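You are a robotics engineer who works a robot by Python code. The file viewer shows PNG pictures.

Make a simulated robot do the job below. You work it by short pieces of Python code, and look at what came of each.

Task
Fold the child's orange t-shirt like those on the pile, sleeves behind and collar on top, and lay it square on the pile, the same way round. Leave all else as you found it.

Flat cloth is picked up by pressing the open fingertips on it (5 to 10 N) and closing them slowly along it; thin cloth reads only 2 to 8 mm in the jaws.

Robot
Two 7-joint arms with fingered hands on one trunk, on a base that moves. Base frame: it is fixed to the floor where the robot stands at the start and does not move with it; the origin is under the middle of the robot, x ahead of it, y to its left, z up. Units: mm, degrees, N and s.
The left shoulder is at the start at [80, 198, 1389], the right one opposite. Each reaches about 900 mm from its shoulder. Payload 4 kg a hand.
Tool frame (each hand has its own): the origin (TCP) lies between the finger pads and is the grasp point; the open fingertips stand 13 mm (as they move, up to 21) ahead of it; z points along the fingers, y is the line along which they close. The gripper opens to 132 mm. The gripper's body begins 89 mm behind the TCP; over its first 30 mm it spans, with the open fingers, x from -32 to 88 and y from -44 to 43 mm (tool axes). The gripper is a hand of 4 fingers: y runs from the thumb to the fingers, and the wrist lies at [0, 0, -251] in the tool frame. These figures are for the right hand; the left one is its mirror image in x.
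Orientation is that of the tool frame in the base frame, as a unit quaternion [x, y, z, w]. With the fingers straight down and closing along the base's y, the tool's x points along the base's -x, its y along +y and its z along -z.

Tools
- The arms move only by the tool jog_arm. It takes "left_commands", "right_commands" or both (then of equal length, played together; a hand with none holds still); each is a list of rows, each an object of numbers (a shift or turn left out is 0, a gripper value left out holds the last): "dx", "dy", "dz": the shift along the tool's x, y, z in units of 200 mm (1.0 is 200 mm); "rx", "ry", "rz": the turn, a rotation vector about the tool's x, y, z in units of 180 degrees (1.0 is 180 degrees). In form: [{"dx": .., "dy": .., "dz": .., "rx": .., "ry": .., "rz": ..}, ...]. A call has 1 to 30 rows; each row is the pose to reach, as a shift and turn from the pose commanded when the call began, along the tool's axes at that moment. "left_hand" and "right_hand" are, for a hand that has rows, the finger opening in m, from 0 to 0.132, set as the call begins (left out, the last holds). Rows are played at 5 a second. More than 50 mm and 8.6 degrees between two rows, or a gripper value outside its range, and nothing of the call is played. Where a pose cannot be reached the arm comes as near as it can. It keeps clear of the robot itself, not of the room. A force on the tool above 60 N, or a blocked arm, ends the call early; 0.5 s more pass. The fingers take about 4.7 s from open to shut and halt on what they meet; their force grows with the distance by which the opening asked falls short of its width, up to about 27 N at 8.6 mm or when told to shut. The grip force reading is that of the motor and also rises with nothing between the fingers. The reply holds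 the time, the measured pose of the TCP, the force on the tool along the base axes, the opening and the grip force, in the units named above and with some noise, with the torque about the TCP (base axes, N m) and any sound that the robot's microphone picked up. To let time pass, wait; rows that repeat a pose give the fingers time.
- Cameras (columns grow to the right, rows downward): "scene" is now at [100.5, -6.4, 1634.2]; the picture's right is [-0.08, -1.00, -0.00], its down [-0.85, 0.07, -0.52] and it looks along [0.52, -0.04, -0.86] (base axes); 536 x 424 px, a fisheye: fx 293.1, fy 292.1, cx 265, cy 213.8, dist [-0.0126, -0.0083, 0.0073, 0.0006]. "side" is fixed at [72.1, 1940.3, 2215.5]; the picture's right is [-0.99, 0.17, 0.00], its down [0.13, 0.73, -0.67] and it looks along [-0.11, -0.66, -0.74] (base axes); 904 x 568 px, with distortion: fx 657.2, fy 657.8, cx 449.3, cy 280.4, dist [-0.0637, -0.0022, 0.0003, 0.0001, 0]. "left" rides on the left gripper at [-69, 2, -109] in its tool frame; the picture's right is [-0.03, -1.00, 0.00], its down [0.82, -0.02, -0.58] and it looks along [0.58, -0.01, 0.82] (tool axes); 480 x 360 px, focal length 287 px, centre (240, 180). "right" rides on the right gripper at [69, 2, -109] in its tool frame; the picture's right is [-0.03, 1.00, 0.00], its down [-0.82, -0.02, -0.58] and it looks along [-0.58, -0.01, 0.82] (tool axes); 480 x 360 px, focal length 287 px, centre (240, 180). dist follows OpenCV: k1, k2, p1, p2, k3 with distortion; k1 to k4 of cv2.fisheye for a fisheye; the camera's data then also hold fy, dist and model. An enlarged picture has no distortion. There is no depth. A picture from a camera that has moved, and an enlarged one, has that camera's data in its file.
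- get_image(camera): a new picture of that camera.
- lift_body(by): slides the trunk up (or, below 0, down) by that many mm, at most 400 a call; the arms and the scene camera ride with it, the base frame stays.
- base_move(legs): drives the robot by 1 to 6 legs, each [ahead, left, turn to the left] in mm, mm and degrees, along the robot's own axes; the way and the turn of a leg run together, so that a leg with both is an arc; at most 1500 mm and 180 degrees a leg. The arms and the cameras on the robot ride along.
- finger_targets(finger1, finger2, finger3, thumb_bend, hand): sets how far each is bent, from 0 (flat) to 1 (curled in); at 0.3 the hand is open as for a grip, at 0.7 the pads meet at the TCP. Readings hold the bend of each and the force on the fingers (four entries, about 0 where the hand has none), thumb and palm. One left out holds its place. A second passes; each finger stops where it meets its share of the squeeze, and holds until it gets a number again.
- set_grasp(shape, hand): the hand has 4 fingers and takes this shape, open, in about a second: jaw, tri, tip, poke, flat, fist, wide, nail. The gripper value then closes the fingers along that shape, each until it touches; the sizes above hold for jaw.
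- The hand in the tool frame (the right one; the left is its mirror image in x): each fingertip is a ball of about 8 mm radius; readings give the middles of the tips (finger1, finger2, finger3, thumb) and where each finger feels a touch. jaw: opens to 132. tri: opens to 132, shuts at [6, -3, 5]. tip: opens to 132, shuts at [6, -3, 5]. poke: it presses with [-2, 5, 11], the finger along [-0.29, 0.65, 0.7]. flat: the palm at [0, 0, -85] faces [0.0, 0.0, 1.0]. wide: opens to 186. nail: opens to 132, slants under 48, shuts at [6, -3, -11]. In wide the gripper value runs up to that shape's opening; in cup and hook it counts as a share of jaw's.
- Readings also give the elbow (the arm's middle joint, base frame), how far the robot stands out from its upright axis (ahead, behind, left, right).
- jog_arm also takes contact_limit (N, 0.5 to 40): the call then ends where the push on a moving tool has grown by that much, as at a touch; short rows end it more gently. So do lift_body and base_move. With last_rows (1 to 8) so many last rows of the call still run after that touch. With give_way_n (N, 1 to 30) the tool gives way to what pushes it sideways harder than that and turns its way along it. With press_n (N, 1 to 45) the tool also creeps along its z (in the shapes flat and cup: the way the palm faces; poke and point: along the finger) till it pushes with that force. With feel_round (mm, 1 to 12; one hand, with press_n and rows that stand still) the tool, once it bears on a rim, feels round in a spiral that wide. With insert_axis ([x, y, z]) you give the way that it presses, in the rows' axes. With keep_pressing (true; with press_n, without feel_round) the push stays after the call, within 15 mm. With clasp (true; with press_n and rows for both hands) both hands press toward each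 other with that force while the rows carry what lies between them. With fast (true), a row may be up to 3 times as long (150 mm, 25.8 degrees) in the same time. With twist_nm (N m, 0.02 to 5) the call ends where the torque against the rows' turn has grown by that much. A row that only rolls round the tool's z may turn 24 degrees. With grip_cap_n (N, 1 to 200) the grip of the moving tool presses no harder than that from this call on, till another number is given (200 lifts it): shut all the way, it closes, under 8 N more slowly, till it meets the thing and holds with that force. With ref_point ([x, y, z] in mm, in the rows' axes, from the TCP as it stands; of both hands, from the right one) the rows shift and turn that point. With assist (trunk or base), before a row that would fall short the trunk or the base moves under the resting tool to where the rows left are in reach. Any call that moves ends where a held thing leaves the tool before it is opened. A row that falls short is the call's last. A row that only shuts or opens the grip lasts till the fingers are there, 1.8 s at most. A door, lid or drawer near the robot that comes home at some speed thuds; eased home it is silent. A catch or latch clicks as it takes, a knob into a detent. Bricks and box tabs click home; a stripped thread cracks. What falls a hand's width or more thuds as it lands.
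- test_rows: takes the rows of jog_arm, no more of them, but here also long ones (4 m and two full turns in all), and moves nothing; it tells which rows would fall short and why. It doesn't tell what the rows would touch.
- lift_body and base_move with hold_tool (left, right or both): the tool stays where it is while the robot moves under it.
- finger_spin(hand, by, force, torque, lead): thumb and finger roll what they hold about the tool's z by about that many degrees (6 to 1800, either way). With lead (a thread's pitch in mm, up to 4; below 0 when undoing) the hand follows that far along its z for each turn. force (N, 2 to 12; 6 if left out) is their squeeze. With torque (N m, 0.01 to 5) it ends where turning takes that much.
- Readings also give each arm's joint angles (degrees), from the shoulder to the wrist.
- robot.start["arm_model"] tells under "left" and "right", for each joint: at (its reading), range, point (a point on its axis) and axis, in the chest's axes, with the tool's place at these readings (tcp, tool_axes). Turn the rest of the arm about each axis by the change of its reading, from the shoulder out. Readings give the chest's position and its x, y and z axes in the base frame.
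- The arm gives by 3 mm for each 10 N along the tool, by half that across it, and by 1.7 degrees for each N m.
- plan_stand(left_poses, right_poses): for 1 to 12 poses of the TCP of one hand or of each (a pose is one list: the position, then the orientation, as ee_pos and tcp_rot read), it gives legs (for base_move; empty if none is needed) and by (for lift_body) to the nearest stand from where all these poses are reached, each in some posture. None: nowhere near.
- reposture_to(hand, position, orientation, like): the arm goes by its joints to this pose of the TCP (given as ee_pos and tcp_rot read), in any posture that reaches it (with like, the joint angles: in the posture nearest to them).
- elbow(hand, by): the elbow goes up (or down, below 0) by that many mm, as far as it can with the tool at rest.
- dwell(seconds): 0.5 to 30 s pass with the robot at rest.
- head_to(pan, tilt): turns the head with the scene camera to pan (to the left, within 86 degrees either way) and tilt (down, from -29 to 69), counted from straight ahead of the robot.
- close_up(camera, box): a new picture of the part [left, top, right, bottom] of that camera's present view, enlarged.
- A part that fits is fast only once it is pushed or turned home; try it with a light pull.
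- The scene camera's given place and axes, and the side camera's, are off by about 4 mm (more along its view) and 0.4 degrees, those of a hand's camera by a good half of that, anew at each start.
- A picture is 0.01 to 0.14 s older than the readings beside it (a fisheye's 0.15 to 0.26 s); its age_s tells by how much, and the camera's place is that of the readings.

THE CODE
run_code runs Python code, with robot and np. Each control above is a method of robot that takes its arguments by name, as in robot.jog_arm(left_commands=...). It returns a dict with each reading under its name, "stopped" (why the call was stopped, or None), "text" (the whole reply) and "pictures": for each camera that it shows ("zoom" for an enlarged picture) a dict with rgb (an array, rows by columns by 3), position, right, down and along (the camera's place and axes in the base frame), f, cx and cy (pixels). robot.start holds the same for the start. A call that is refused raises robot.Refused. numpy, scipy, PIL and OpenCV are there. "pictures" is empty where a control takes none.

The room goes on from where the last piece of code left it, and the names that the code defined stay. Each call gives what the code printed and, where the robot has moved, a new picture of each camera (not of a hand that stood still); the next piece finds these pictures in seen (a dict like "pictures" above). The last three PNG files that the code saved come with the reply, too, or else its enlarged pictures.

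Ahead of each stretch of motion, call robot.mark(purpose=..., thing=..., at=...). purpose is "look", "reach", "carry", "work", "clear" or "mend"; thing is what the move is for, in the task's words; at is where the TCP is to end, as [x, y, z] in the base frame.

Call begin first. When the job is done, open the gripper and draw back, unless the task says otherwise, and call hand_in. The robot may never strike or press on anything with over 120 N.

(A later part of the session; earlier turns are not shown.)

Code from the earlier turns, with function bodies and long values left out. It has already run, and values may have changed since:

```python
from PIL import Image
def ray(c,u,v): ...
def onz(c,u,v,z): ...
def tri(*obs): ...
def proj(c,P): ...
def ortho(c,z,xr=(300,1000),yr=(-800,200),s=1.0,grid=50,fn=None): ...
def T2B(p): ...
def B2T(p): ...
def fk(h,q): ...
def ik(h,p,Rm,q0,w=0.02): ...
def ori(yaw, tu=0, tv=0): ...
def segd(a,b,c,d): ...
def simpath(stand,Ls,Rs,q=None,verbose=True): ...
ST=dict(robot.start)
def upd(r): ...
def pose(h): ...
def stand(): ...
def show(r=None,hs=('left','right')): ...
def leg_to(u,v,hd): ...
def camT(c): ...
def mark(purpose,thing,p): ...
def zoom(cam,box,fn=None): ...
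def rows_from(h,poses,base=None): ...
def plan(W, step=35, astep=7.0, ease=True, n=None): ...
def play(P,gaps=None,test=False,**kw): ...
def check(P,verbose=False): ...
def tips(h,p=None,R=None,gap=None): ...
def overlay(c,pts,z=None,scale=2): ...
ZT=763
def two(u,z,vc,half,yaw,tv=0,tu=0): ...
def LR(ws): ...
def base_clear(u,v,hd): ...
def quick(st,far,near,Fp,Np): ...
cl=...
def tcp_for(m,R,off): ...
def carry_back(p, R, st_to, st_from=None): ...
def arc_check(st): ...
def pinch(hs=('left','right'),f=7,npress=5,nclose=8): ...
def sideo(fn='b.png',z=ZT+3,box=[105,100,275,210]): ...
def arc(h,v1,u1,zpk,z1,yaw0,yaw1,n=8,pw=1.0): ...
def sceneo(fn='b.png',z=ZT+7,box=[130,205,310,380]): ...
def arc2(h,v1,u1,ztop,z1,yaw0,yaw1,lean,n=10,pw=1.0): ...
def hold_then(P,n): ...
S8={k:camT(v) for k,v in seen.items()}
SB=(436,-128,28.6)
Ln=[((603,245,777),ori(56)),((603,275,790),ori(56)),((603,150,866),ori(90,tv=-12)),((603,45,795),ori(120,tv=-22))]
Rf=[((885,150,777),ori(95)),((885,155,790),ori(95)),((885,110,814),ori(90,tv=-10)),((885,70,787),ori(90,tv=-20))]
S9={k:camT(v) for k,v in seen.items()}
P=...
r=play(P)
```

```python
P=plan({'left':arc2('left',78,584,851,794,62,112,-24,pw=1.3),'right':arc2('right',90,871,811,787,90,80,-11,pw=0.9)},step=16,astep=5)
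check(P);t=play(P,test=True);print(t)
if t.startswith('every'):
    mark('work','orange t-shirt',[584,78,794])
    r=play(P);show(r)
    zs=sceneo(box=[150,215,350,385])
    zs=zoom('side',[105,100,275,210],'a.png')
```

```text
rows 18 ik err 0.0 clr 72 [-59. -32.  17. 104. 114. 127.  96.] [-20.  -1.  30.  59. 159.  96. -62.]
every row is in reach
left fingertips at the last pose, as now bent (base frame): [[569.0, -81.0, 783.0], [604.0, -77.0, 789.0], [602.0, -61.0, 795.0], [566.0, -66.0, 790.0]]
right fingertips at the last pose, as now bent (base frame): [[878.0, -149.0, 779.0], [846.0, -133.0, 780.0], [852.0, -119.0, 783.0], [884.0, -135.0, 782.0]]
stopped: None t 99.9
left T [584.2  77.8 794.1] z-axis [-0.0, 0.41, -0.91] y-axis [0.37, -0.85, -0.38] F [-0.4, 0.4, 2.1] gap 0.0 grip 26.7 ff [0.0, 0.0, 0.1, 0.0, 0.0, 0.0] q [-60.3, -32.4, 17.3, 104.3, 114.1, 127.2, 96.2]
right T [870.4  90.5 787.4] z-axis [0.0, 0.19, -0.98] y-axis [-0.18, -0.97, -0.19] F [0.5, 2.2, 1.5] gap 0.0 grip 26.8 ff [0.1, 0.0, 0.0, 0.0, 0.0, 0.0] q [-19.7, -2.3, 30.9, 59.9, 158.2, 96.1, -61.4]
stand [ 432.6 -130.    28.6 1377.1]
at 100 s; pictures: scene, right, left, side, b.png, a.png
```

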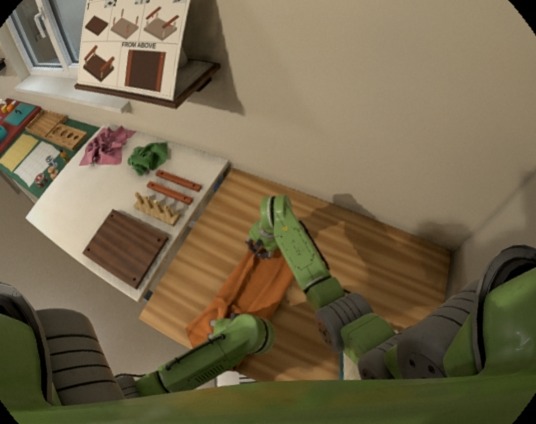

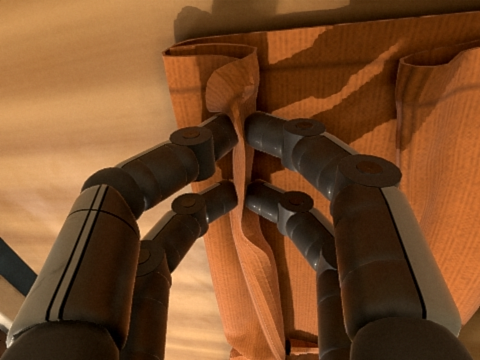

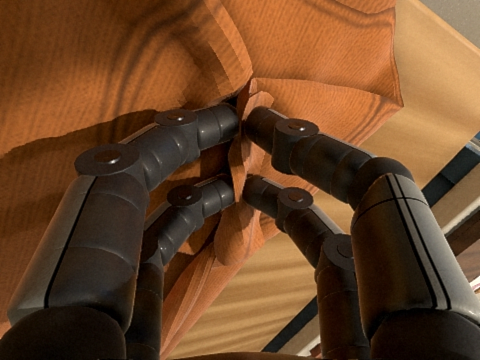

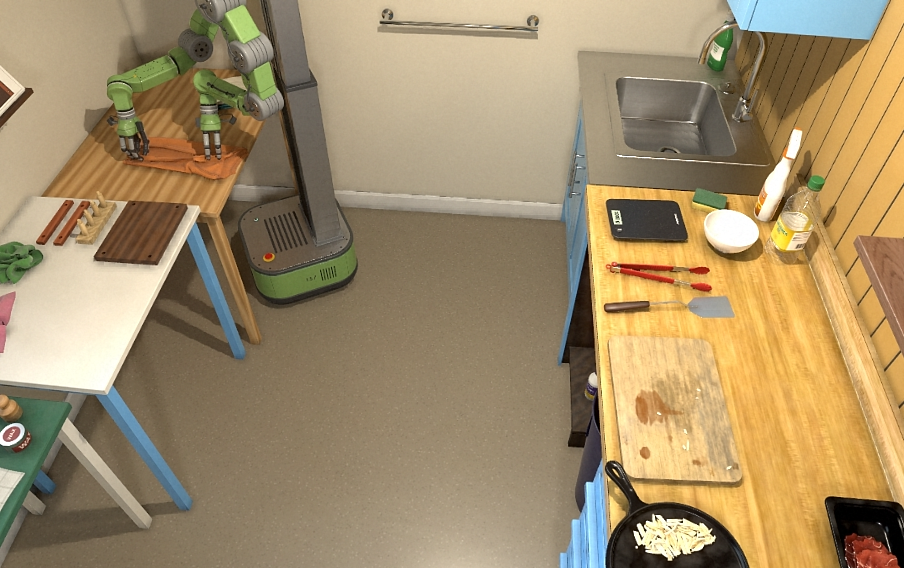

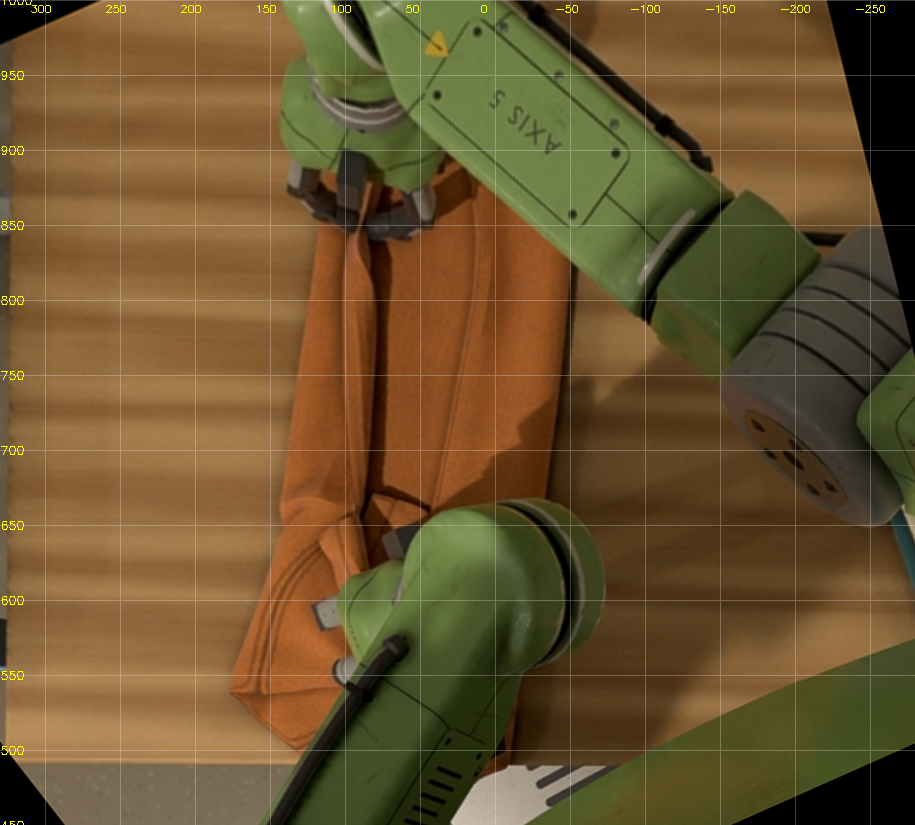

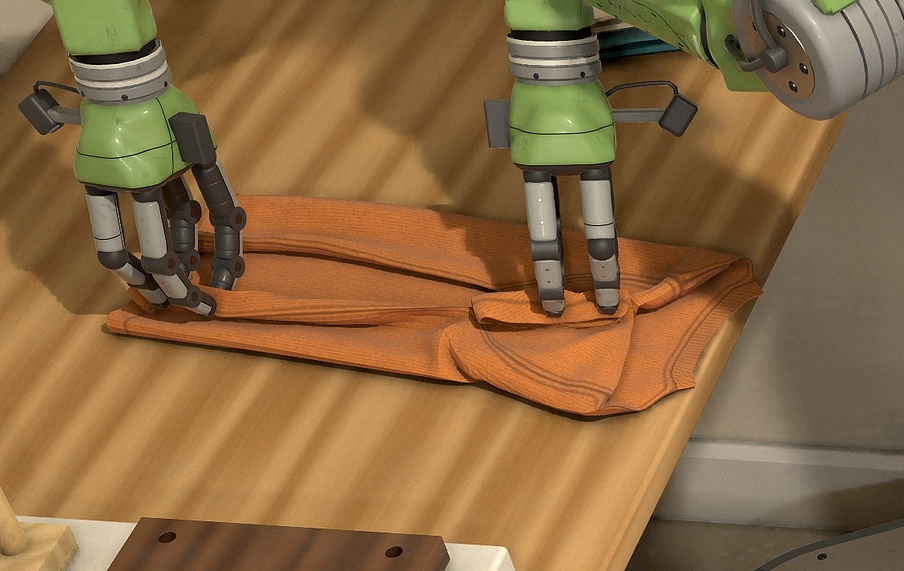

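```python
P=plan({'left':[((584,62,806),ori(112,tv=-20)),((585,47,797),ori(112,tv=-18))]},step=7)
check(P)
mark('work','orange t-shirt',[585,47,797])
r=play(P);show(r)
zs=sceneo(box=[150,215,350,385])
zs=zoom('side',[105,100,275,210],'a.png')
```

```text
rows 8 ik err 0.0 clr 65 [-61. -32.  17. 106. 120. 126.  98.] [-20.  -1.  30.  59. 158.  96. -61.]
stopped: None t 101.8
left T [584.7  46.8 796.4] z-axis [0.0, 0.31, -0.95] y-axis [0.38, -0.88, -0.29] F [1.0, -0.4, 1.4] gap 0.0 grip 27.2 ff [0.0, 0.0, 0.0, 0.0, 0.1, 0.0] q [-61.7, -31.9, 17.2, 106.4, 119.9, 126.4, 98.7]
right T [870.5  90.5 787.4] z-axis [0.0, 0.19, -0.98] y-axis [-0.18, -0.97, -0.19] F [0.3, 2.3, 1.5] gap 0.0 grip 27.3 ff [0.0, 0.0, 0.0, 0.1, 0.0, 0.0] q [-19.7, -2.3, 30.9, 59.9, 158.2, 96.1, -61.4]
stand [ 432.6 -130.    28.6 1377.1]
at 102 s; pictures: scene, left, side, b.png, a.png
```

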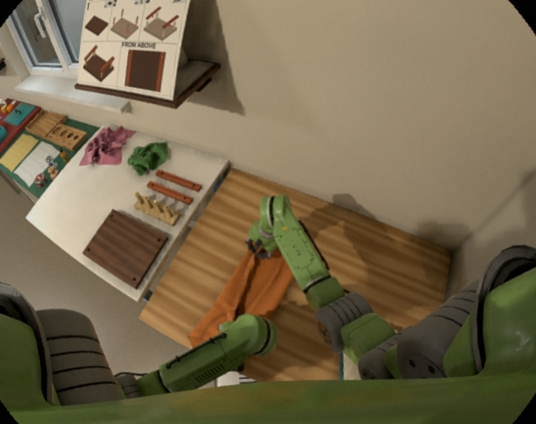

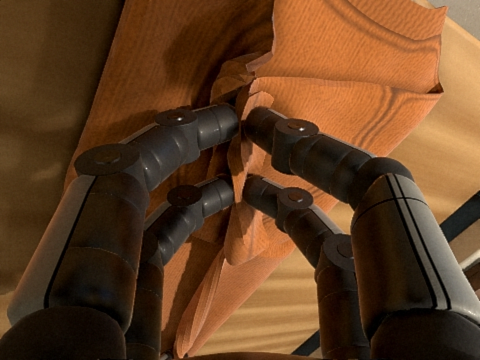

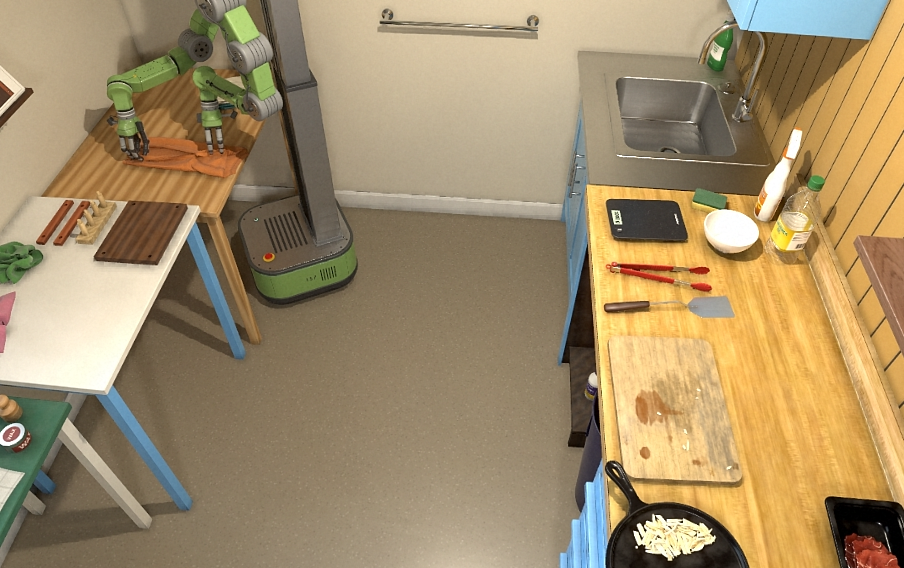

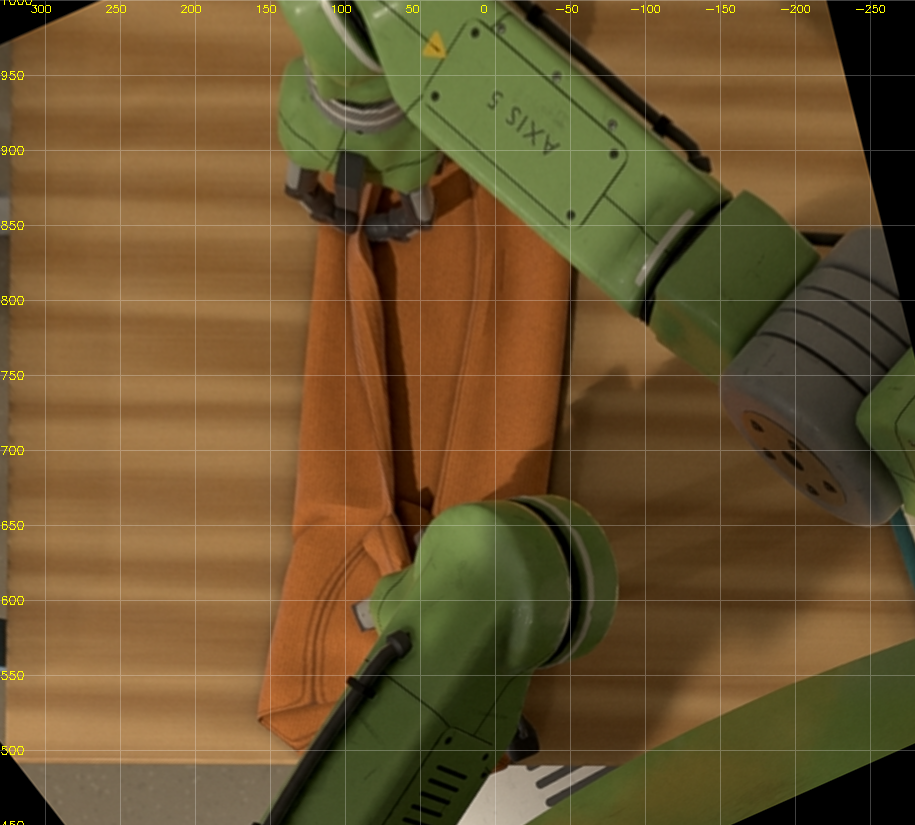

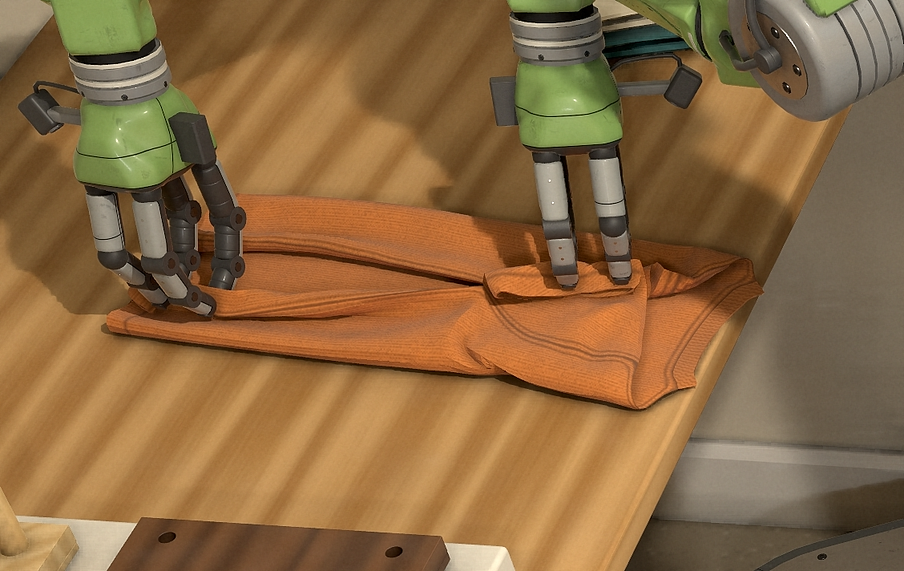

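```python
P=plan({'left':[((586,40,802),ori(112,tv=-10)),((588,28,814),ori(110,tv=-2)),((588,22,835),ori(104,tv=0)),((586,24,860),ori(96,tv=0))],
        'right':[((872,74,787),ori(82,tv=0)),((873,52,790),ori(83,tv=9)),((872,32,791),ori(83,tv=12)),((870,26,822),ori(80,tv=10))]},step=10,astep=6)
P=hold_then(P,3)
check(P)
mark('clear','orange t-shirt',[586,24,860])
r=play(P,gaps={'left':32,'right':30});show(r)
zs=sceneo(box=[150,215,350,385])
zs=zoom('side',[105,100,275,210],'a.png')
```

```text
rows 15 ik err 0.0 clr 66 [-46. -40.  25. 118. 133. 130.  67.] [-22.  -2.  41.  52. 132. 122. -72.]
stopped: None t 106.4
left T [585.7  23.7 860.4] z-axis [-0.0, 0.0, -1.0] y-axis [0.1, -0.99, -0.0] F [0.9, -1.5, 1.6] gap 32.4 grip 0.0 ff [0.0, 0.1, 0.0, 0.1, 0.0, 0.0] q [-47.6, -40.1, 24.7, 118.6, 132.8, 129.9, 67.9]
right T [870.4  26.  821. ] z-axis [0.0, -0.17, -0.99] y-axis [-0.18, -0.97, 0.16] F [-0.6, 0.6, 1.7] gap 30.4 grip 0.0 ff [0.0, 0.0, 0.0, 0.0, 0.0, 0.0] q [-22.1, -3.2, 41.1, 53.2, 131.6, 122.0, -71.8]
stand [ 432.6 -130.    28.6 1377.1]
at 106 s; pictures: scene, right, left, side, b.png, a.png
```

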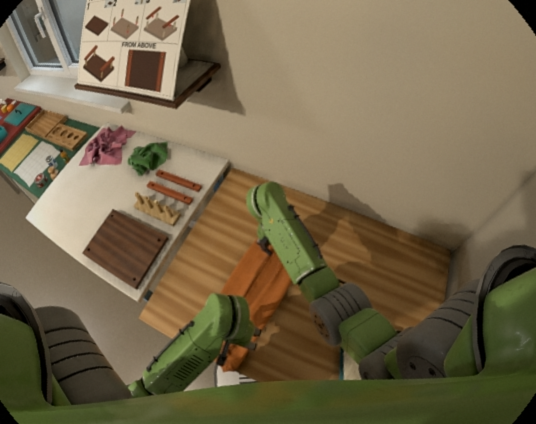

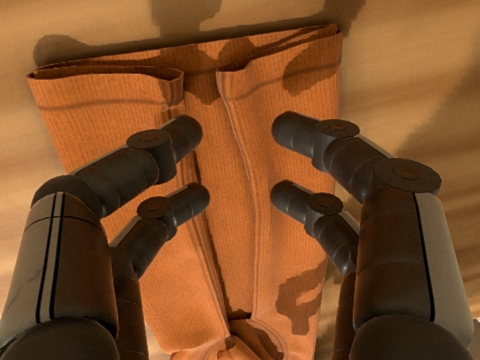

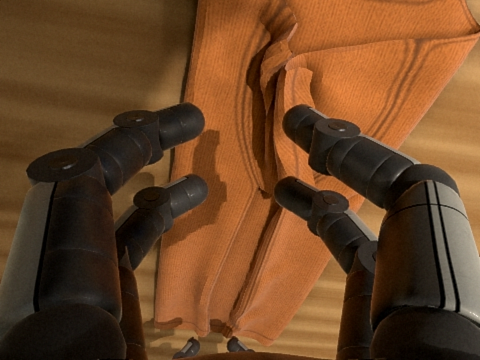

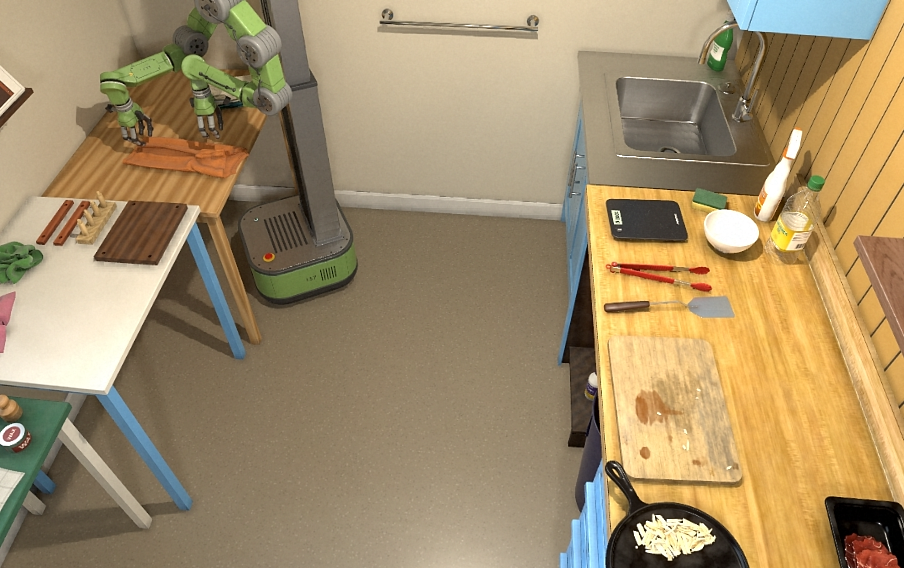

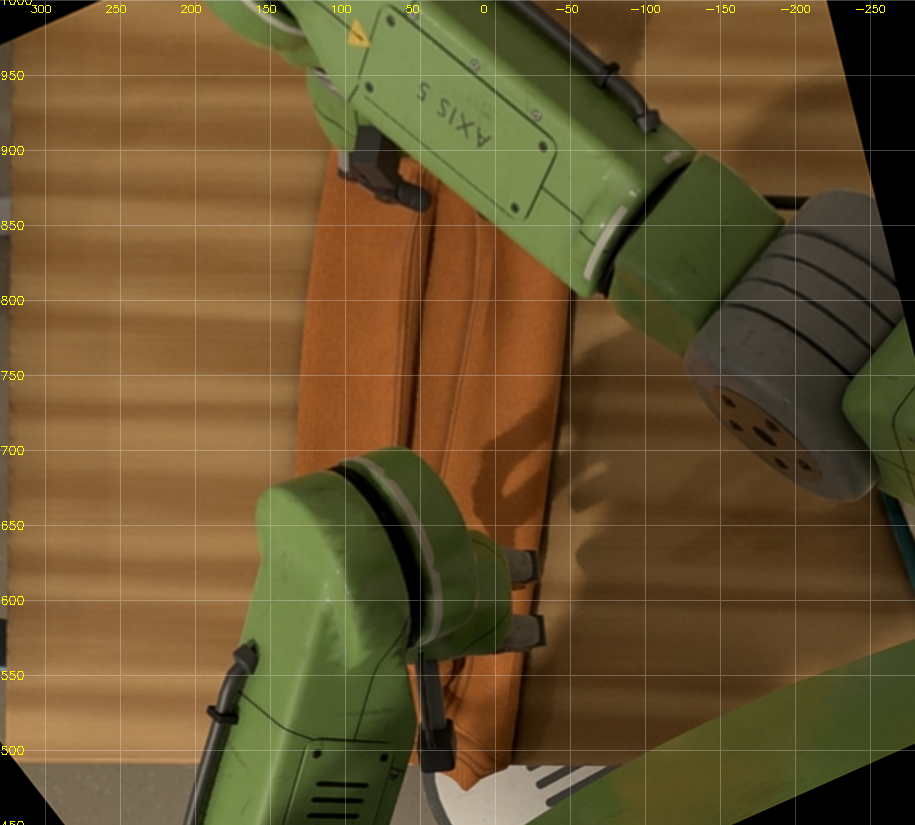

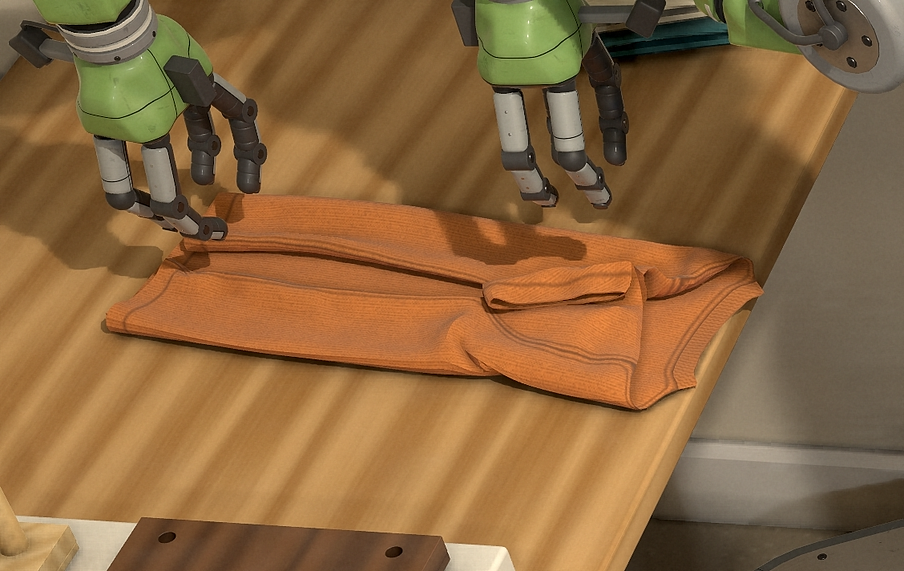

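```python
S10={k:camT(v) for k,v in seen.items()}
za=zoom('side',[190,138,255,183],'a.png')
zb=zoom('left',[190,0,400,230],'b.png')
for n,p in dict(hemL=(27,76),hemR=(342,31),hemmid=(190,45),flapL=(185,72),flapR=(216,71)).items(): print(n,onz(S10['right'],*p,ZT+5))
for n,p in dict(r1=(197,5),r2=(156,300),l1=(479,37),l2=(275,340)).items(): print(n,onz(S10['left'],*p,ZT+6))
zs=sideo('c.png',ZT+4)
```

```text
hemL [920.  117.4 768. ]
hemR [903.5 -46.3 768. ]
hemmid [915.3  35.1 768. ]
flapL [903.2  41.6 768. ]
flapR [899.8  25.3 768. ]
r1 [533.1  -9.8 769. ]
r2 [845.9 -46.5 769. ]
l1 [527.9 168.3 769. ]
l2 [924.9 115.9 769. ]
at 106 s; pictures: a.png, b.png, c.png
```

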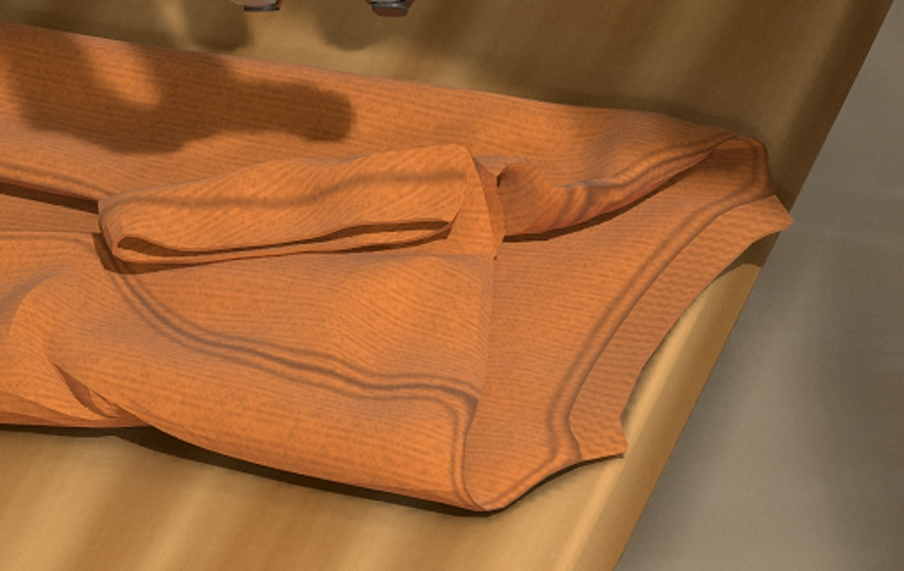

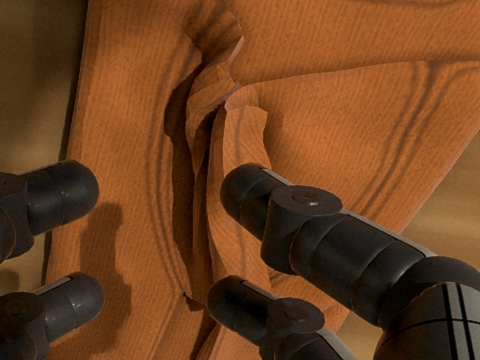

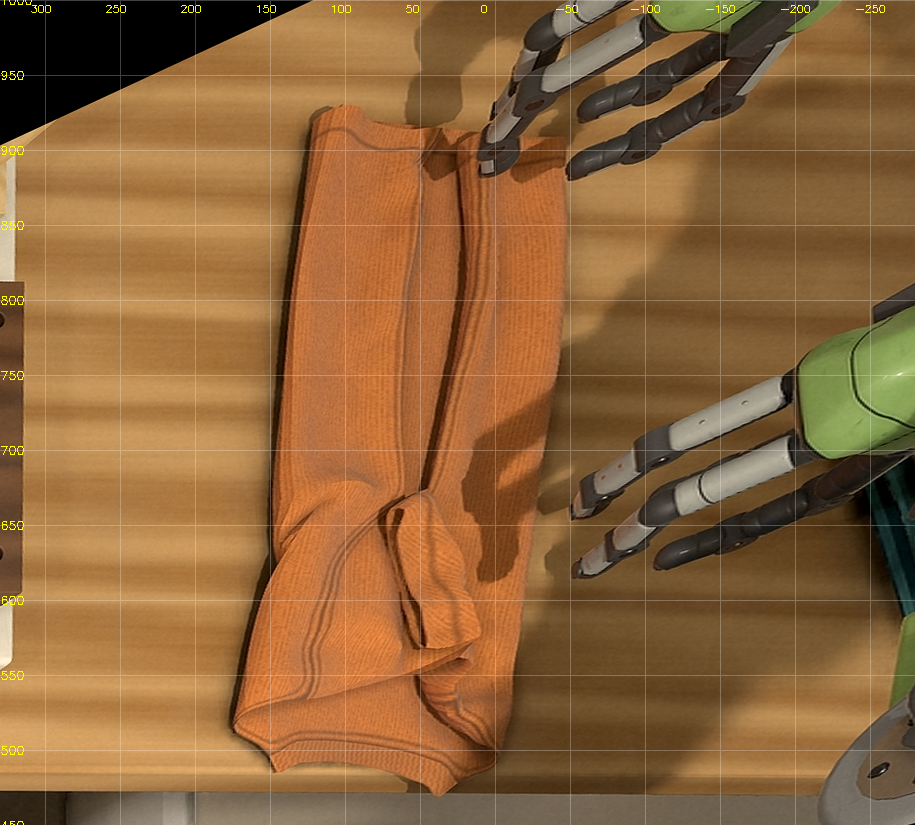

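```python
print('cuff top',tri((za,463,147),(zb,228,100)),'cuff edge',tri((za,457,222),(zb,266,112)),'seam',tri((za,472,402),(zb,437,62)))
AX=-7.0
a_=np.array([np.cos(np.radians(AX)),np.sin(np.radians(AX)),0]);b_=np.array([-a_[1],a_[0],0])
def sym(c,z,half,out=3,lean=0):
    c=np.array([c[0],c[1],z]);o=[]
    for s in(1,-1):
        w=s*out*b_-lean*a_
        o.append((c+s*half*b_,ori(AX,tu=w[0],tv=w[1])))
    return o
SC=(325,30,-7)
hem=np.array([912,35.5,0])
W=[sym(hem-17*a_,830,63),sym(hem-17*a_,777,63),sym(hem-190*a_,915,63,lean=10),sym(hem-362*a_,795,63,lean=15),sym(hem-420*a_,795,63,lean=0)]
simpath(SC+(1377,),[w[0] for w in W],[w[1] for w in W],q={'left':np.array([-20,10,20,60,145,105,-20.]),'right':np.array([-10,10,20,60,145,105,-20.])})
print(arc_check(SC))
```

```text
cuff top (array([555.2,  46.9, 794.6]), [1.6, 1.6]) cuff edge (array([557.8,  64.7, 781.5]), [1.3, 1.3]) seam (array([533.5, 131.5, 770.2]), [0.4, 0.4])
[903. 100. 830.] [887. -25. 830.] err 0 0 clr 42 [ -5.  17.  21.  54. 147. 112. -31.] [-22.  29.  13.  45. 150. 104. -11.] elb z 1107 1131
[903. 100. 777.] [887. -25. 777.] err 0 0 clr 42 [ -5.  23.  13.  47. 153.  98. -25.] [-22.  38.   3.  35. 157.  88.  -5.] elb z 1106 1140
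[731. 121. 915.] [716.  -4. 915.] err 0 0 clr 42 [ -9. -31.  41. 103. 135. 130. -37.] [-36. -18.  39.  93. 129. 130. -12.] elb z 1073 1074
[560. 142. 795.] [545.  17. 795.] err 0 0 clr 42 [-31. -55.  19. 116. 152.  78.  10.] [-69. -34.  23. 103. 136. 100.  39.] elb z 1123 1067
[503. 149. 795.] [487.  24. 795.] err 0 0 clr 42 [-28. -56.  23. 115. 153.  97.  -1.] [-67. -35.  25. 103. 146. 109.  32.] elb z 1124 1068
(array([ 70.1, 172.7,  77.4]), array([325.,  30.]))
at 106 s; pictures: none, as the robot has not moved
```

```python
mark('reach','orange t-shirt',[772,-98,821])
r=upd(robot.base_move(legs=[leg_to(*SC)]));show(r)
W=[sym(hem-25*a_,850,64),sym(hem-17*a_,812,63)]
P=plan(LR(W),step=35,astep=7.5)
check(P,True);print(play(P,test=True))
```

```text
stopped: None t 109.0
left T [537.3  67.6 860. ] z-axis [0.0, -0.0, -1.0] y-axis [-0.48, -0.88, -0.0] F [0.7, -0.3, 1.5] gap 32.4 grip 0.0 ff [0.1, 0.1, 0.0, 0.0, 0.0, 0.0] q [-47.4, -40.2, 24.5, 118.8, 133.1, 129.5, 68.0]
right T [773.1 -92.  821.6] z-axis [-0.09, -0.14, -0.99] y-axis [-0.69, -0.7, 0.17] F [0.5, 0.4, 2.5] gap 30.4 grip 0.1 ff [0.0, 0.1, 0.0, 0.0, 0.1, 0.1] q [-22.1, -3.3, 41.2, 53.3, 131.5, 122.1, -71.9]
stand [ 325.7   28.1   -5.8 1377.1]
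[557.  70. 860.] [777. -88. 824.] err 0 0 clr 88 [-42. -39.  26. 116. 133. 130.  60.] [-22.  -2.  40.  52. 132. 122. -70.] elb z 1075 1101
[594.  75. 860.] [786. -80. 829.] err 0 0 clr 82 [-34. -36.  28. 112. 132. 131.  47.] [-22.   1.  39.  52. 133. 122. -67.] elb z 1070 1104
[644.  81. 860.] [797. -70. 835.] err 0 0 clr 74 [-26. -31.  31. 105. 132. 132.  32.] [-23.   4.  38.  51. 134. 122. -62.] elb z 1065 1108
[689.  86. 860.] [808. -61. 839.] err 0 0 clr 66 [-20. -25.  33.  98. 132. 133.  20.] [-23.   6.  36.  50. 135. 122. -56.] elb z 1063 1112
[730.  90. 859.] [819. -53. 843.] err 0 0 clr 59 [-16. -18.  33.  91. 133. 132.  10.] [-23.   9.  34.  49. 136. 121. -51.] elb z 1065 1115
[767.  94. 859.] [829. -45. 846.] err 0 0 clr 53 [-13. -12.  33.  84. 134. 131.   2.] [-23.  12.  32.  48. 138. 120. -45.] elb z 1068 1118
[799.  97. 858.] [838. -39. 847.] err 0 0 clr 46 [-11.  -6.  32.  78. 136. 129.  -5.] [-23.  14.  31.  48. 140. 119. -40.] elb z 1074 1120
[827.  99. 857.] [847. -34. 849.] err 0 0 clr 42 [ -9.  -1.  30.  73. 137. 126. -12.] [-23.  16.  29.  48. 141. 117. -34.] elb z 1080 1123
[851. 100. 855.] [856. -30. 849.] err 0 0 clr 40 [ -8.   4.  28.  68. 139. 124. -18.] [-22.  18.  27.  47. 143. 115. -28.] elb z 1088 1125
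[870. 101. 854.] [865. -27. 850.] err 0 0 clr 41 [ -7.   9.  27.  63. 141. 121. -23.] [-22.  20.  26.  47. 144. 114. -23.] elb z 1095 1126
[885. 102. 852.] [873. -25. 850.] err 0 0 clr 44 [ -7.  12.  25.  60. 142. 119. -29.] [-22.  21.  24.  47. 146. 112. -18.] elb z 1102 1127
[896. 102. 849.] [880. -25. 849.] err 0 0 clr 44 [ -6.  15.  24.  56. 144. 117. -34.] [-21.  22.  23.  46. 147. 110. -13.] elb z 1107 1129
[901. 101. 826.] [885. -25. 826.] err 0 0 clr 43 [ -6.  18.  19.  53. 147. 111. -31.] [-21.  26.  18.  43. 150. 103. -10.] elb z 1107 1130
[903. 100. 812.] [887. -25. 812.] err 0 0 clr 42 [ -6.  20.  17.  51. 149. 107. -29.] [-21.  28.  15.  40. 152.  99.  -8.] elb z 1108 1132
rows 14 ik err 0.0 clr 40 [ -6.  20.  17.  51. 149. 107. -29.] [-21.  28.  15.  40. 152.  99.  -8.]
every row is in reach
left fingertips at the last pose, as now bent (base frame): [[883.0, -108.0, 806.0], [869.0, -141.0, 808.0], [914.0, -159.0, 808.0], [927.0, -125.0, 805.0]]
right fingertips at the last pose, as now bent (base frame): [[824.0, -258.0, 806.0], [837.0, -225.0, 808.0], [880.0, -242.0, 808.0], [866.0, -275.0, 806.0]]
at 109 s; pictures: scene, right, left, side
```

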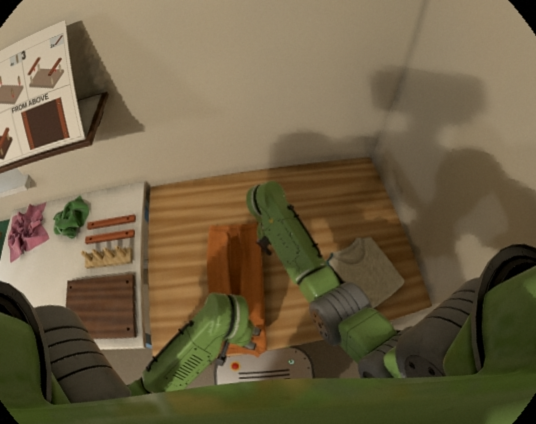

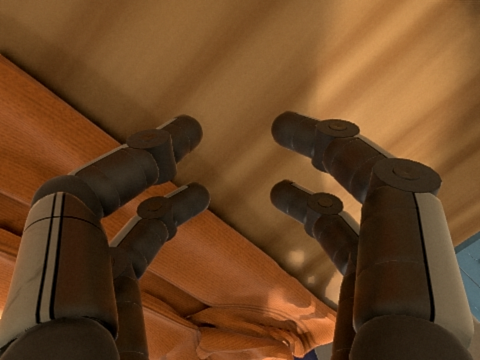

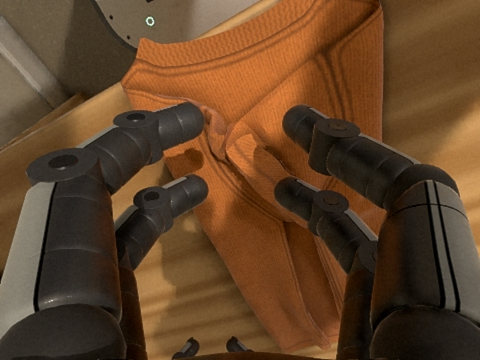

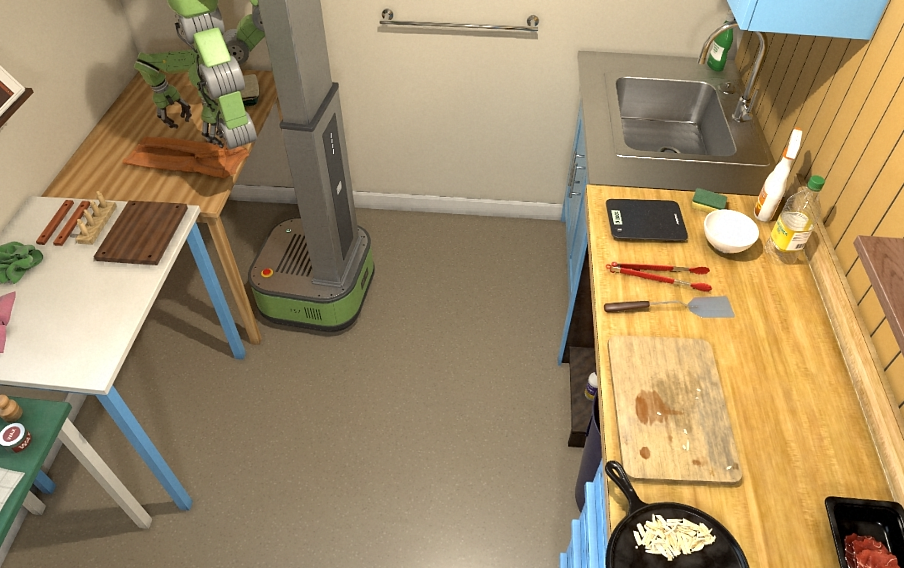

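```python
S11={k:camT(v) for k,v in seen.items()}
for n,p in dict(collarR=(141,38),shR=(123,84),shL=(380,6)).items(): print(n,onz(S11['left'],*p,ZT+4))
W=[sym(hem-28*a_,850,64),sym(hem-20*a_,808,61)]
P=plan(LR(W),step=35,astep=7.5)
mark('reach','orange t-shirt',W[-1][0][0])
r=play(P,gaps={'left':35,'right':35});show(r)
S12={k:camT(v) for k,v in seen.items()}
cl=camT(robot.get_image(camera='left')['pictures']['left']);cr=camT(robot.get_image(camera='right')['pictures']['right'])
Image.fromarray(np.hstack([overlay(cl,tips('left'),768,1.5),overlay(cr,tips('right'),768,1.5)])).save('a.png')
```

```text
collarR [474.6  27.1 767. ]
shR [492.1  -2.5 767. ]
shL [526.4 166.6 767. ]
Traceback (most recent call last):
  File "code48", line 7, in <module>
    r=play(P,gaps={'left':35,'right':35});show(r)
  File "code8", line 28, in play
    r=upd(robot.jog_arm(**a,**kw));return r
          ~~~~~~~~~~~~~^^^^^^^^^^
Refused: row 3 steps farther than a row can; nothing moved
at 109 s; pictures: scene, side
```

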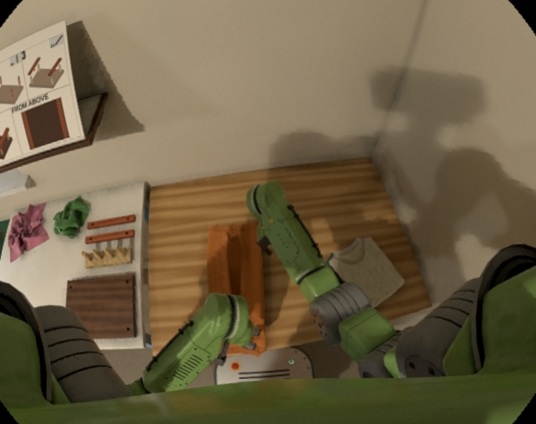

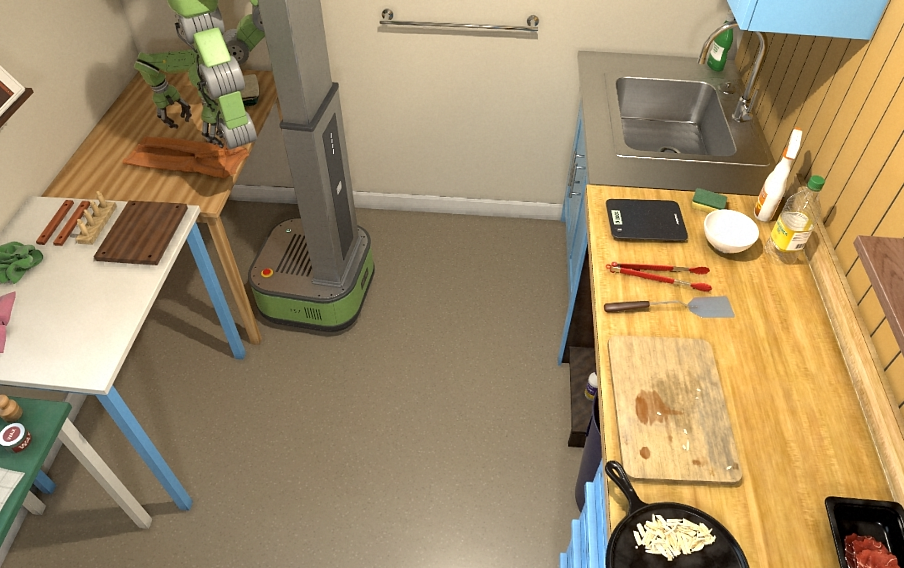

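```python
P=plan(LR(W),step=30,astep=7.0)
mark('reach','orange t-shirt',W[-1][0][0])
r=play(P,gaps={'left':35,'right':35});show(r)
cl=camT(robot.get_image(camera='left')['pictures']['left']);cr=camT(robot.get_image(camera='right')['pictures']['right'])
Image.fromarray(np.hstack([overlay(cl,tips('left'),768,1.5),overlay(cr,tips('right'),768,1.5)])).save('a.png')
```

```text
stopped: None t 112.8
left T [899.8  97.6 807.6] z-axis [-0.0, -0.05, -1.0] y-axis [-0.99, 0.12, -0.0] F [-0.1, -1.1, 1.7] gap 35.1 grip 0.1 ff [0.1, 0.0, 0.1, 0.0, 0.0, 0.0] q [-6.8, 18.4, 18.0, 52.3, 148.7, 106.9, -28.4]
right T [884.2 -23.3 808. ] z-axis [0.01, 0.05, -1.0] y-axis [-0.99, 0.12, -0.0] F [2.3, 1.3, 3.3] gap 35.9 grip 0.1 ff [0.0, 0.1, 0.0, 0.0, 0.0, 0.0] q [-21.8, 26.8, 15.3, 42.2, 151.9, 99.9, -8.1]
stand [ 325.7   28.2   -5.8 1377.1]
at 113 s; pictures: scene, right, left, side, a.png
```

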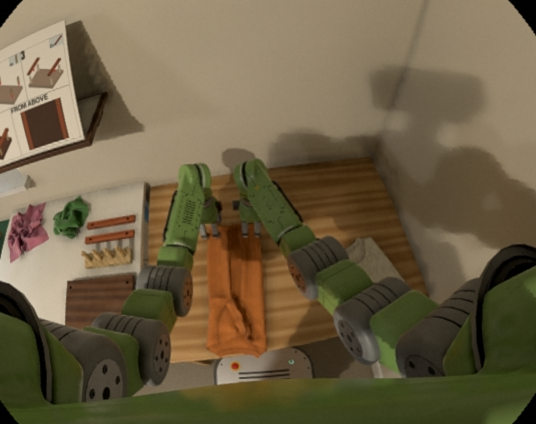

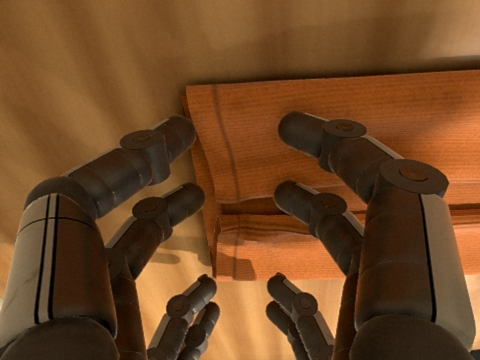

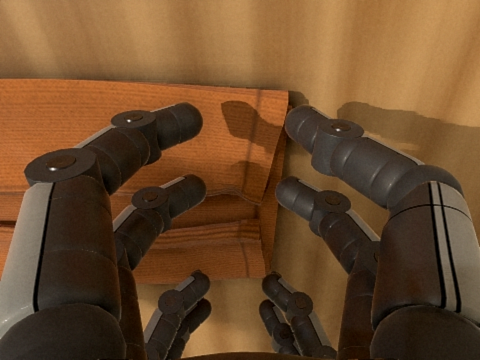

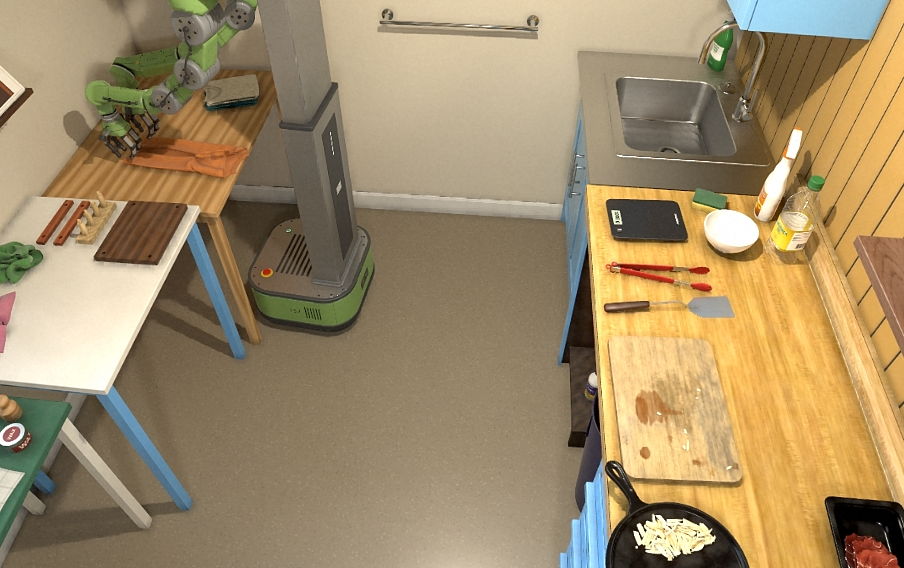

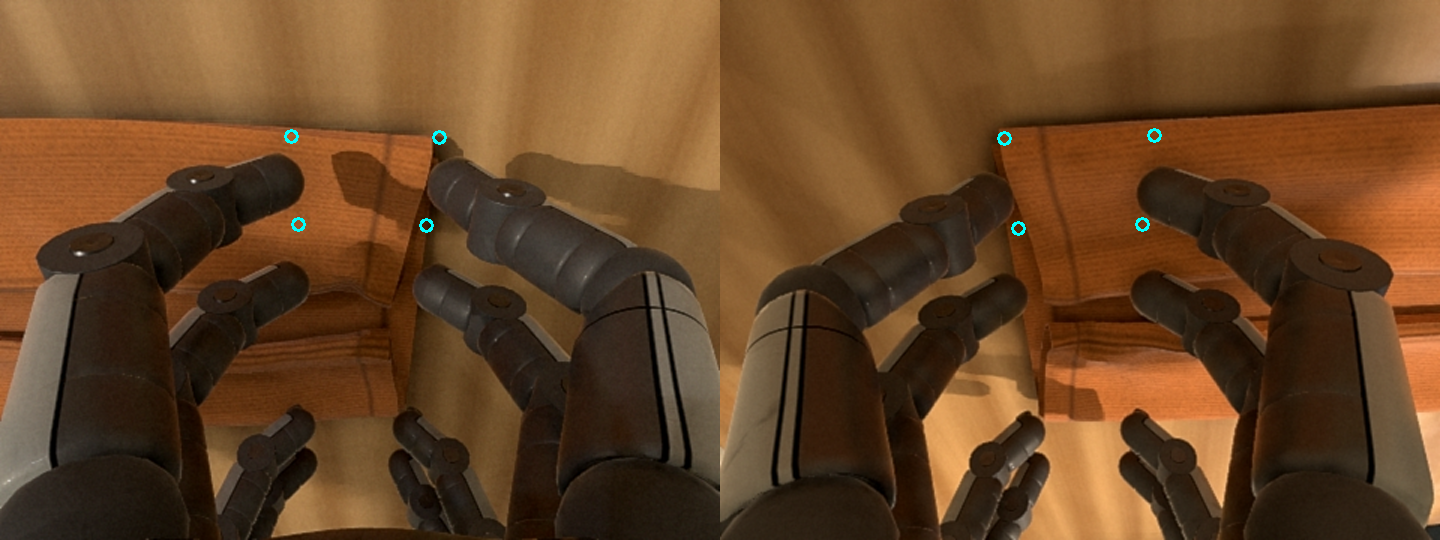

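```python
w=sym(hem-20*a_,779,60,out=2.3)
P=plan({'left':[(w[0][0]+[-0.5,-1,0],w[0][1])],'right':[(w[1][0]+[1.5,0,0],w[1][1])]},step=14)
mark('reach','orange t-shirt',w[0][0])
r=play(P);show(r)
mark('work','orange t-shirt',w[0][0])
r=pinch(npress=4)
zs=sceneo(box=[180,205,310,370])
S13={k:camT(robot.get_image(camera=k)['pictures'][k]) for k in('left','right')}
```

```text
stopped: None t 114.3
left T [898.8  96.6 779.4] z-axis [-0.01, -0.05, -1.0] y-axis [-0.99, 0.12, -0.0] F [1.0, -0.6, 1.9] gap 35.1 grip 0.0 ff [0.0, 0.0, 0.0, 0.0, 0.0, 0.0] q [-7.0, 21.2, 13.5, 48.6, 152.0, 99.7, -25.1]
right T [887.2 -20.8 779.5] z-axis [0.0, 0.04, -1.0] y-axis [-0.99, 0.12, 0.0] F [1.8, 1.2, 3.5] gap 35.9 grip 0.0 ff [0.0, 0.1, 0.0, 0.0, 0.1, 0.1] q [-22.1, 33.4, 8.2, 35.5, 155.3, 90.9, -4.2]
stand [ 325.7   28.2   -5.8 1377.1]
stopped: None t 115.3
left T [899.3  96.3 777.1] z-axis [-0.0, -0.05, -1.0] y-axis [-0.99, 0.12, -0.0] F [1.3, 0.0, 6.2] gap 35.1 grip 0.0 ff [0.1, 0.0, 0.0, 0.0, 0.1, 0.0] q [-7.0, 22.0, 12.9, 47.8, 152.4, 98.7, -24.7]
right T [887.2 -20.7 778.8] z-axis [0.0, 0.04, -1.0] y-axis [-0.99, 0.12, 0.0] F [1.5, 1.3, 5.8] gap 35.9 grip 0.1 ff [0.0, 0.0, 0.0, 0.1, 0.0, 0.0] q [-22.1, 34.1, 7.6, 34.9, 155.5, 90.2, -3.9]
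stand [ 325.7   28.2   -5.8 1377.2]
stopped: None t 119.0
left T [899.6  96.2 777.1] z-axis [-0.0, -0.05, -1.0] y-axis [-0.99, 0.12, -0.0] F [0.2, -1.0, 6.1] gap 0.0 grip 26.9 ff [0.0, 0.0, 0.0, 0.1, 0.0, 0.0] q [-7.0, 22.0, 12.8, 47.7, 152.5, 98.6, -24.7]
right T [887.8 -20.7 779.1] z-axis [0.01, 0.04, -1.0] y-axis [-0.99, 0.12, -0.0] F [4.1, 0.7, 7.5] gap 0.0 grip 27.1 ff [0.0, 0.0, 0.0, 0.0, 0.1, 0.1] q [-22.1, 34.0, 7.6, 35.0, 155.6, 90.1, -3.9]
stand [ 325.6   28.1   -5.8 1377.1]
at 119 s; pictures: scene, right, left, side, b.png
```

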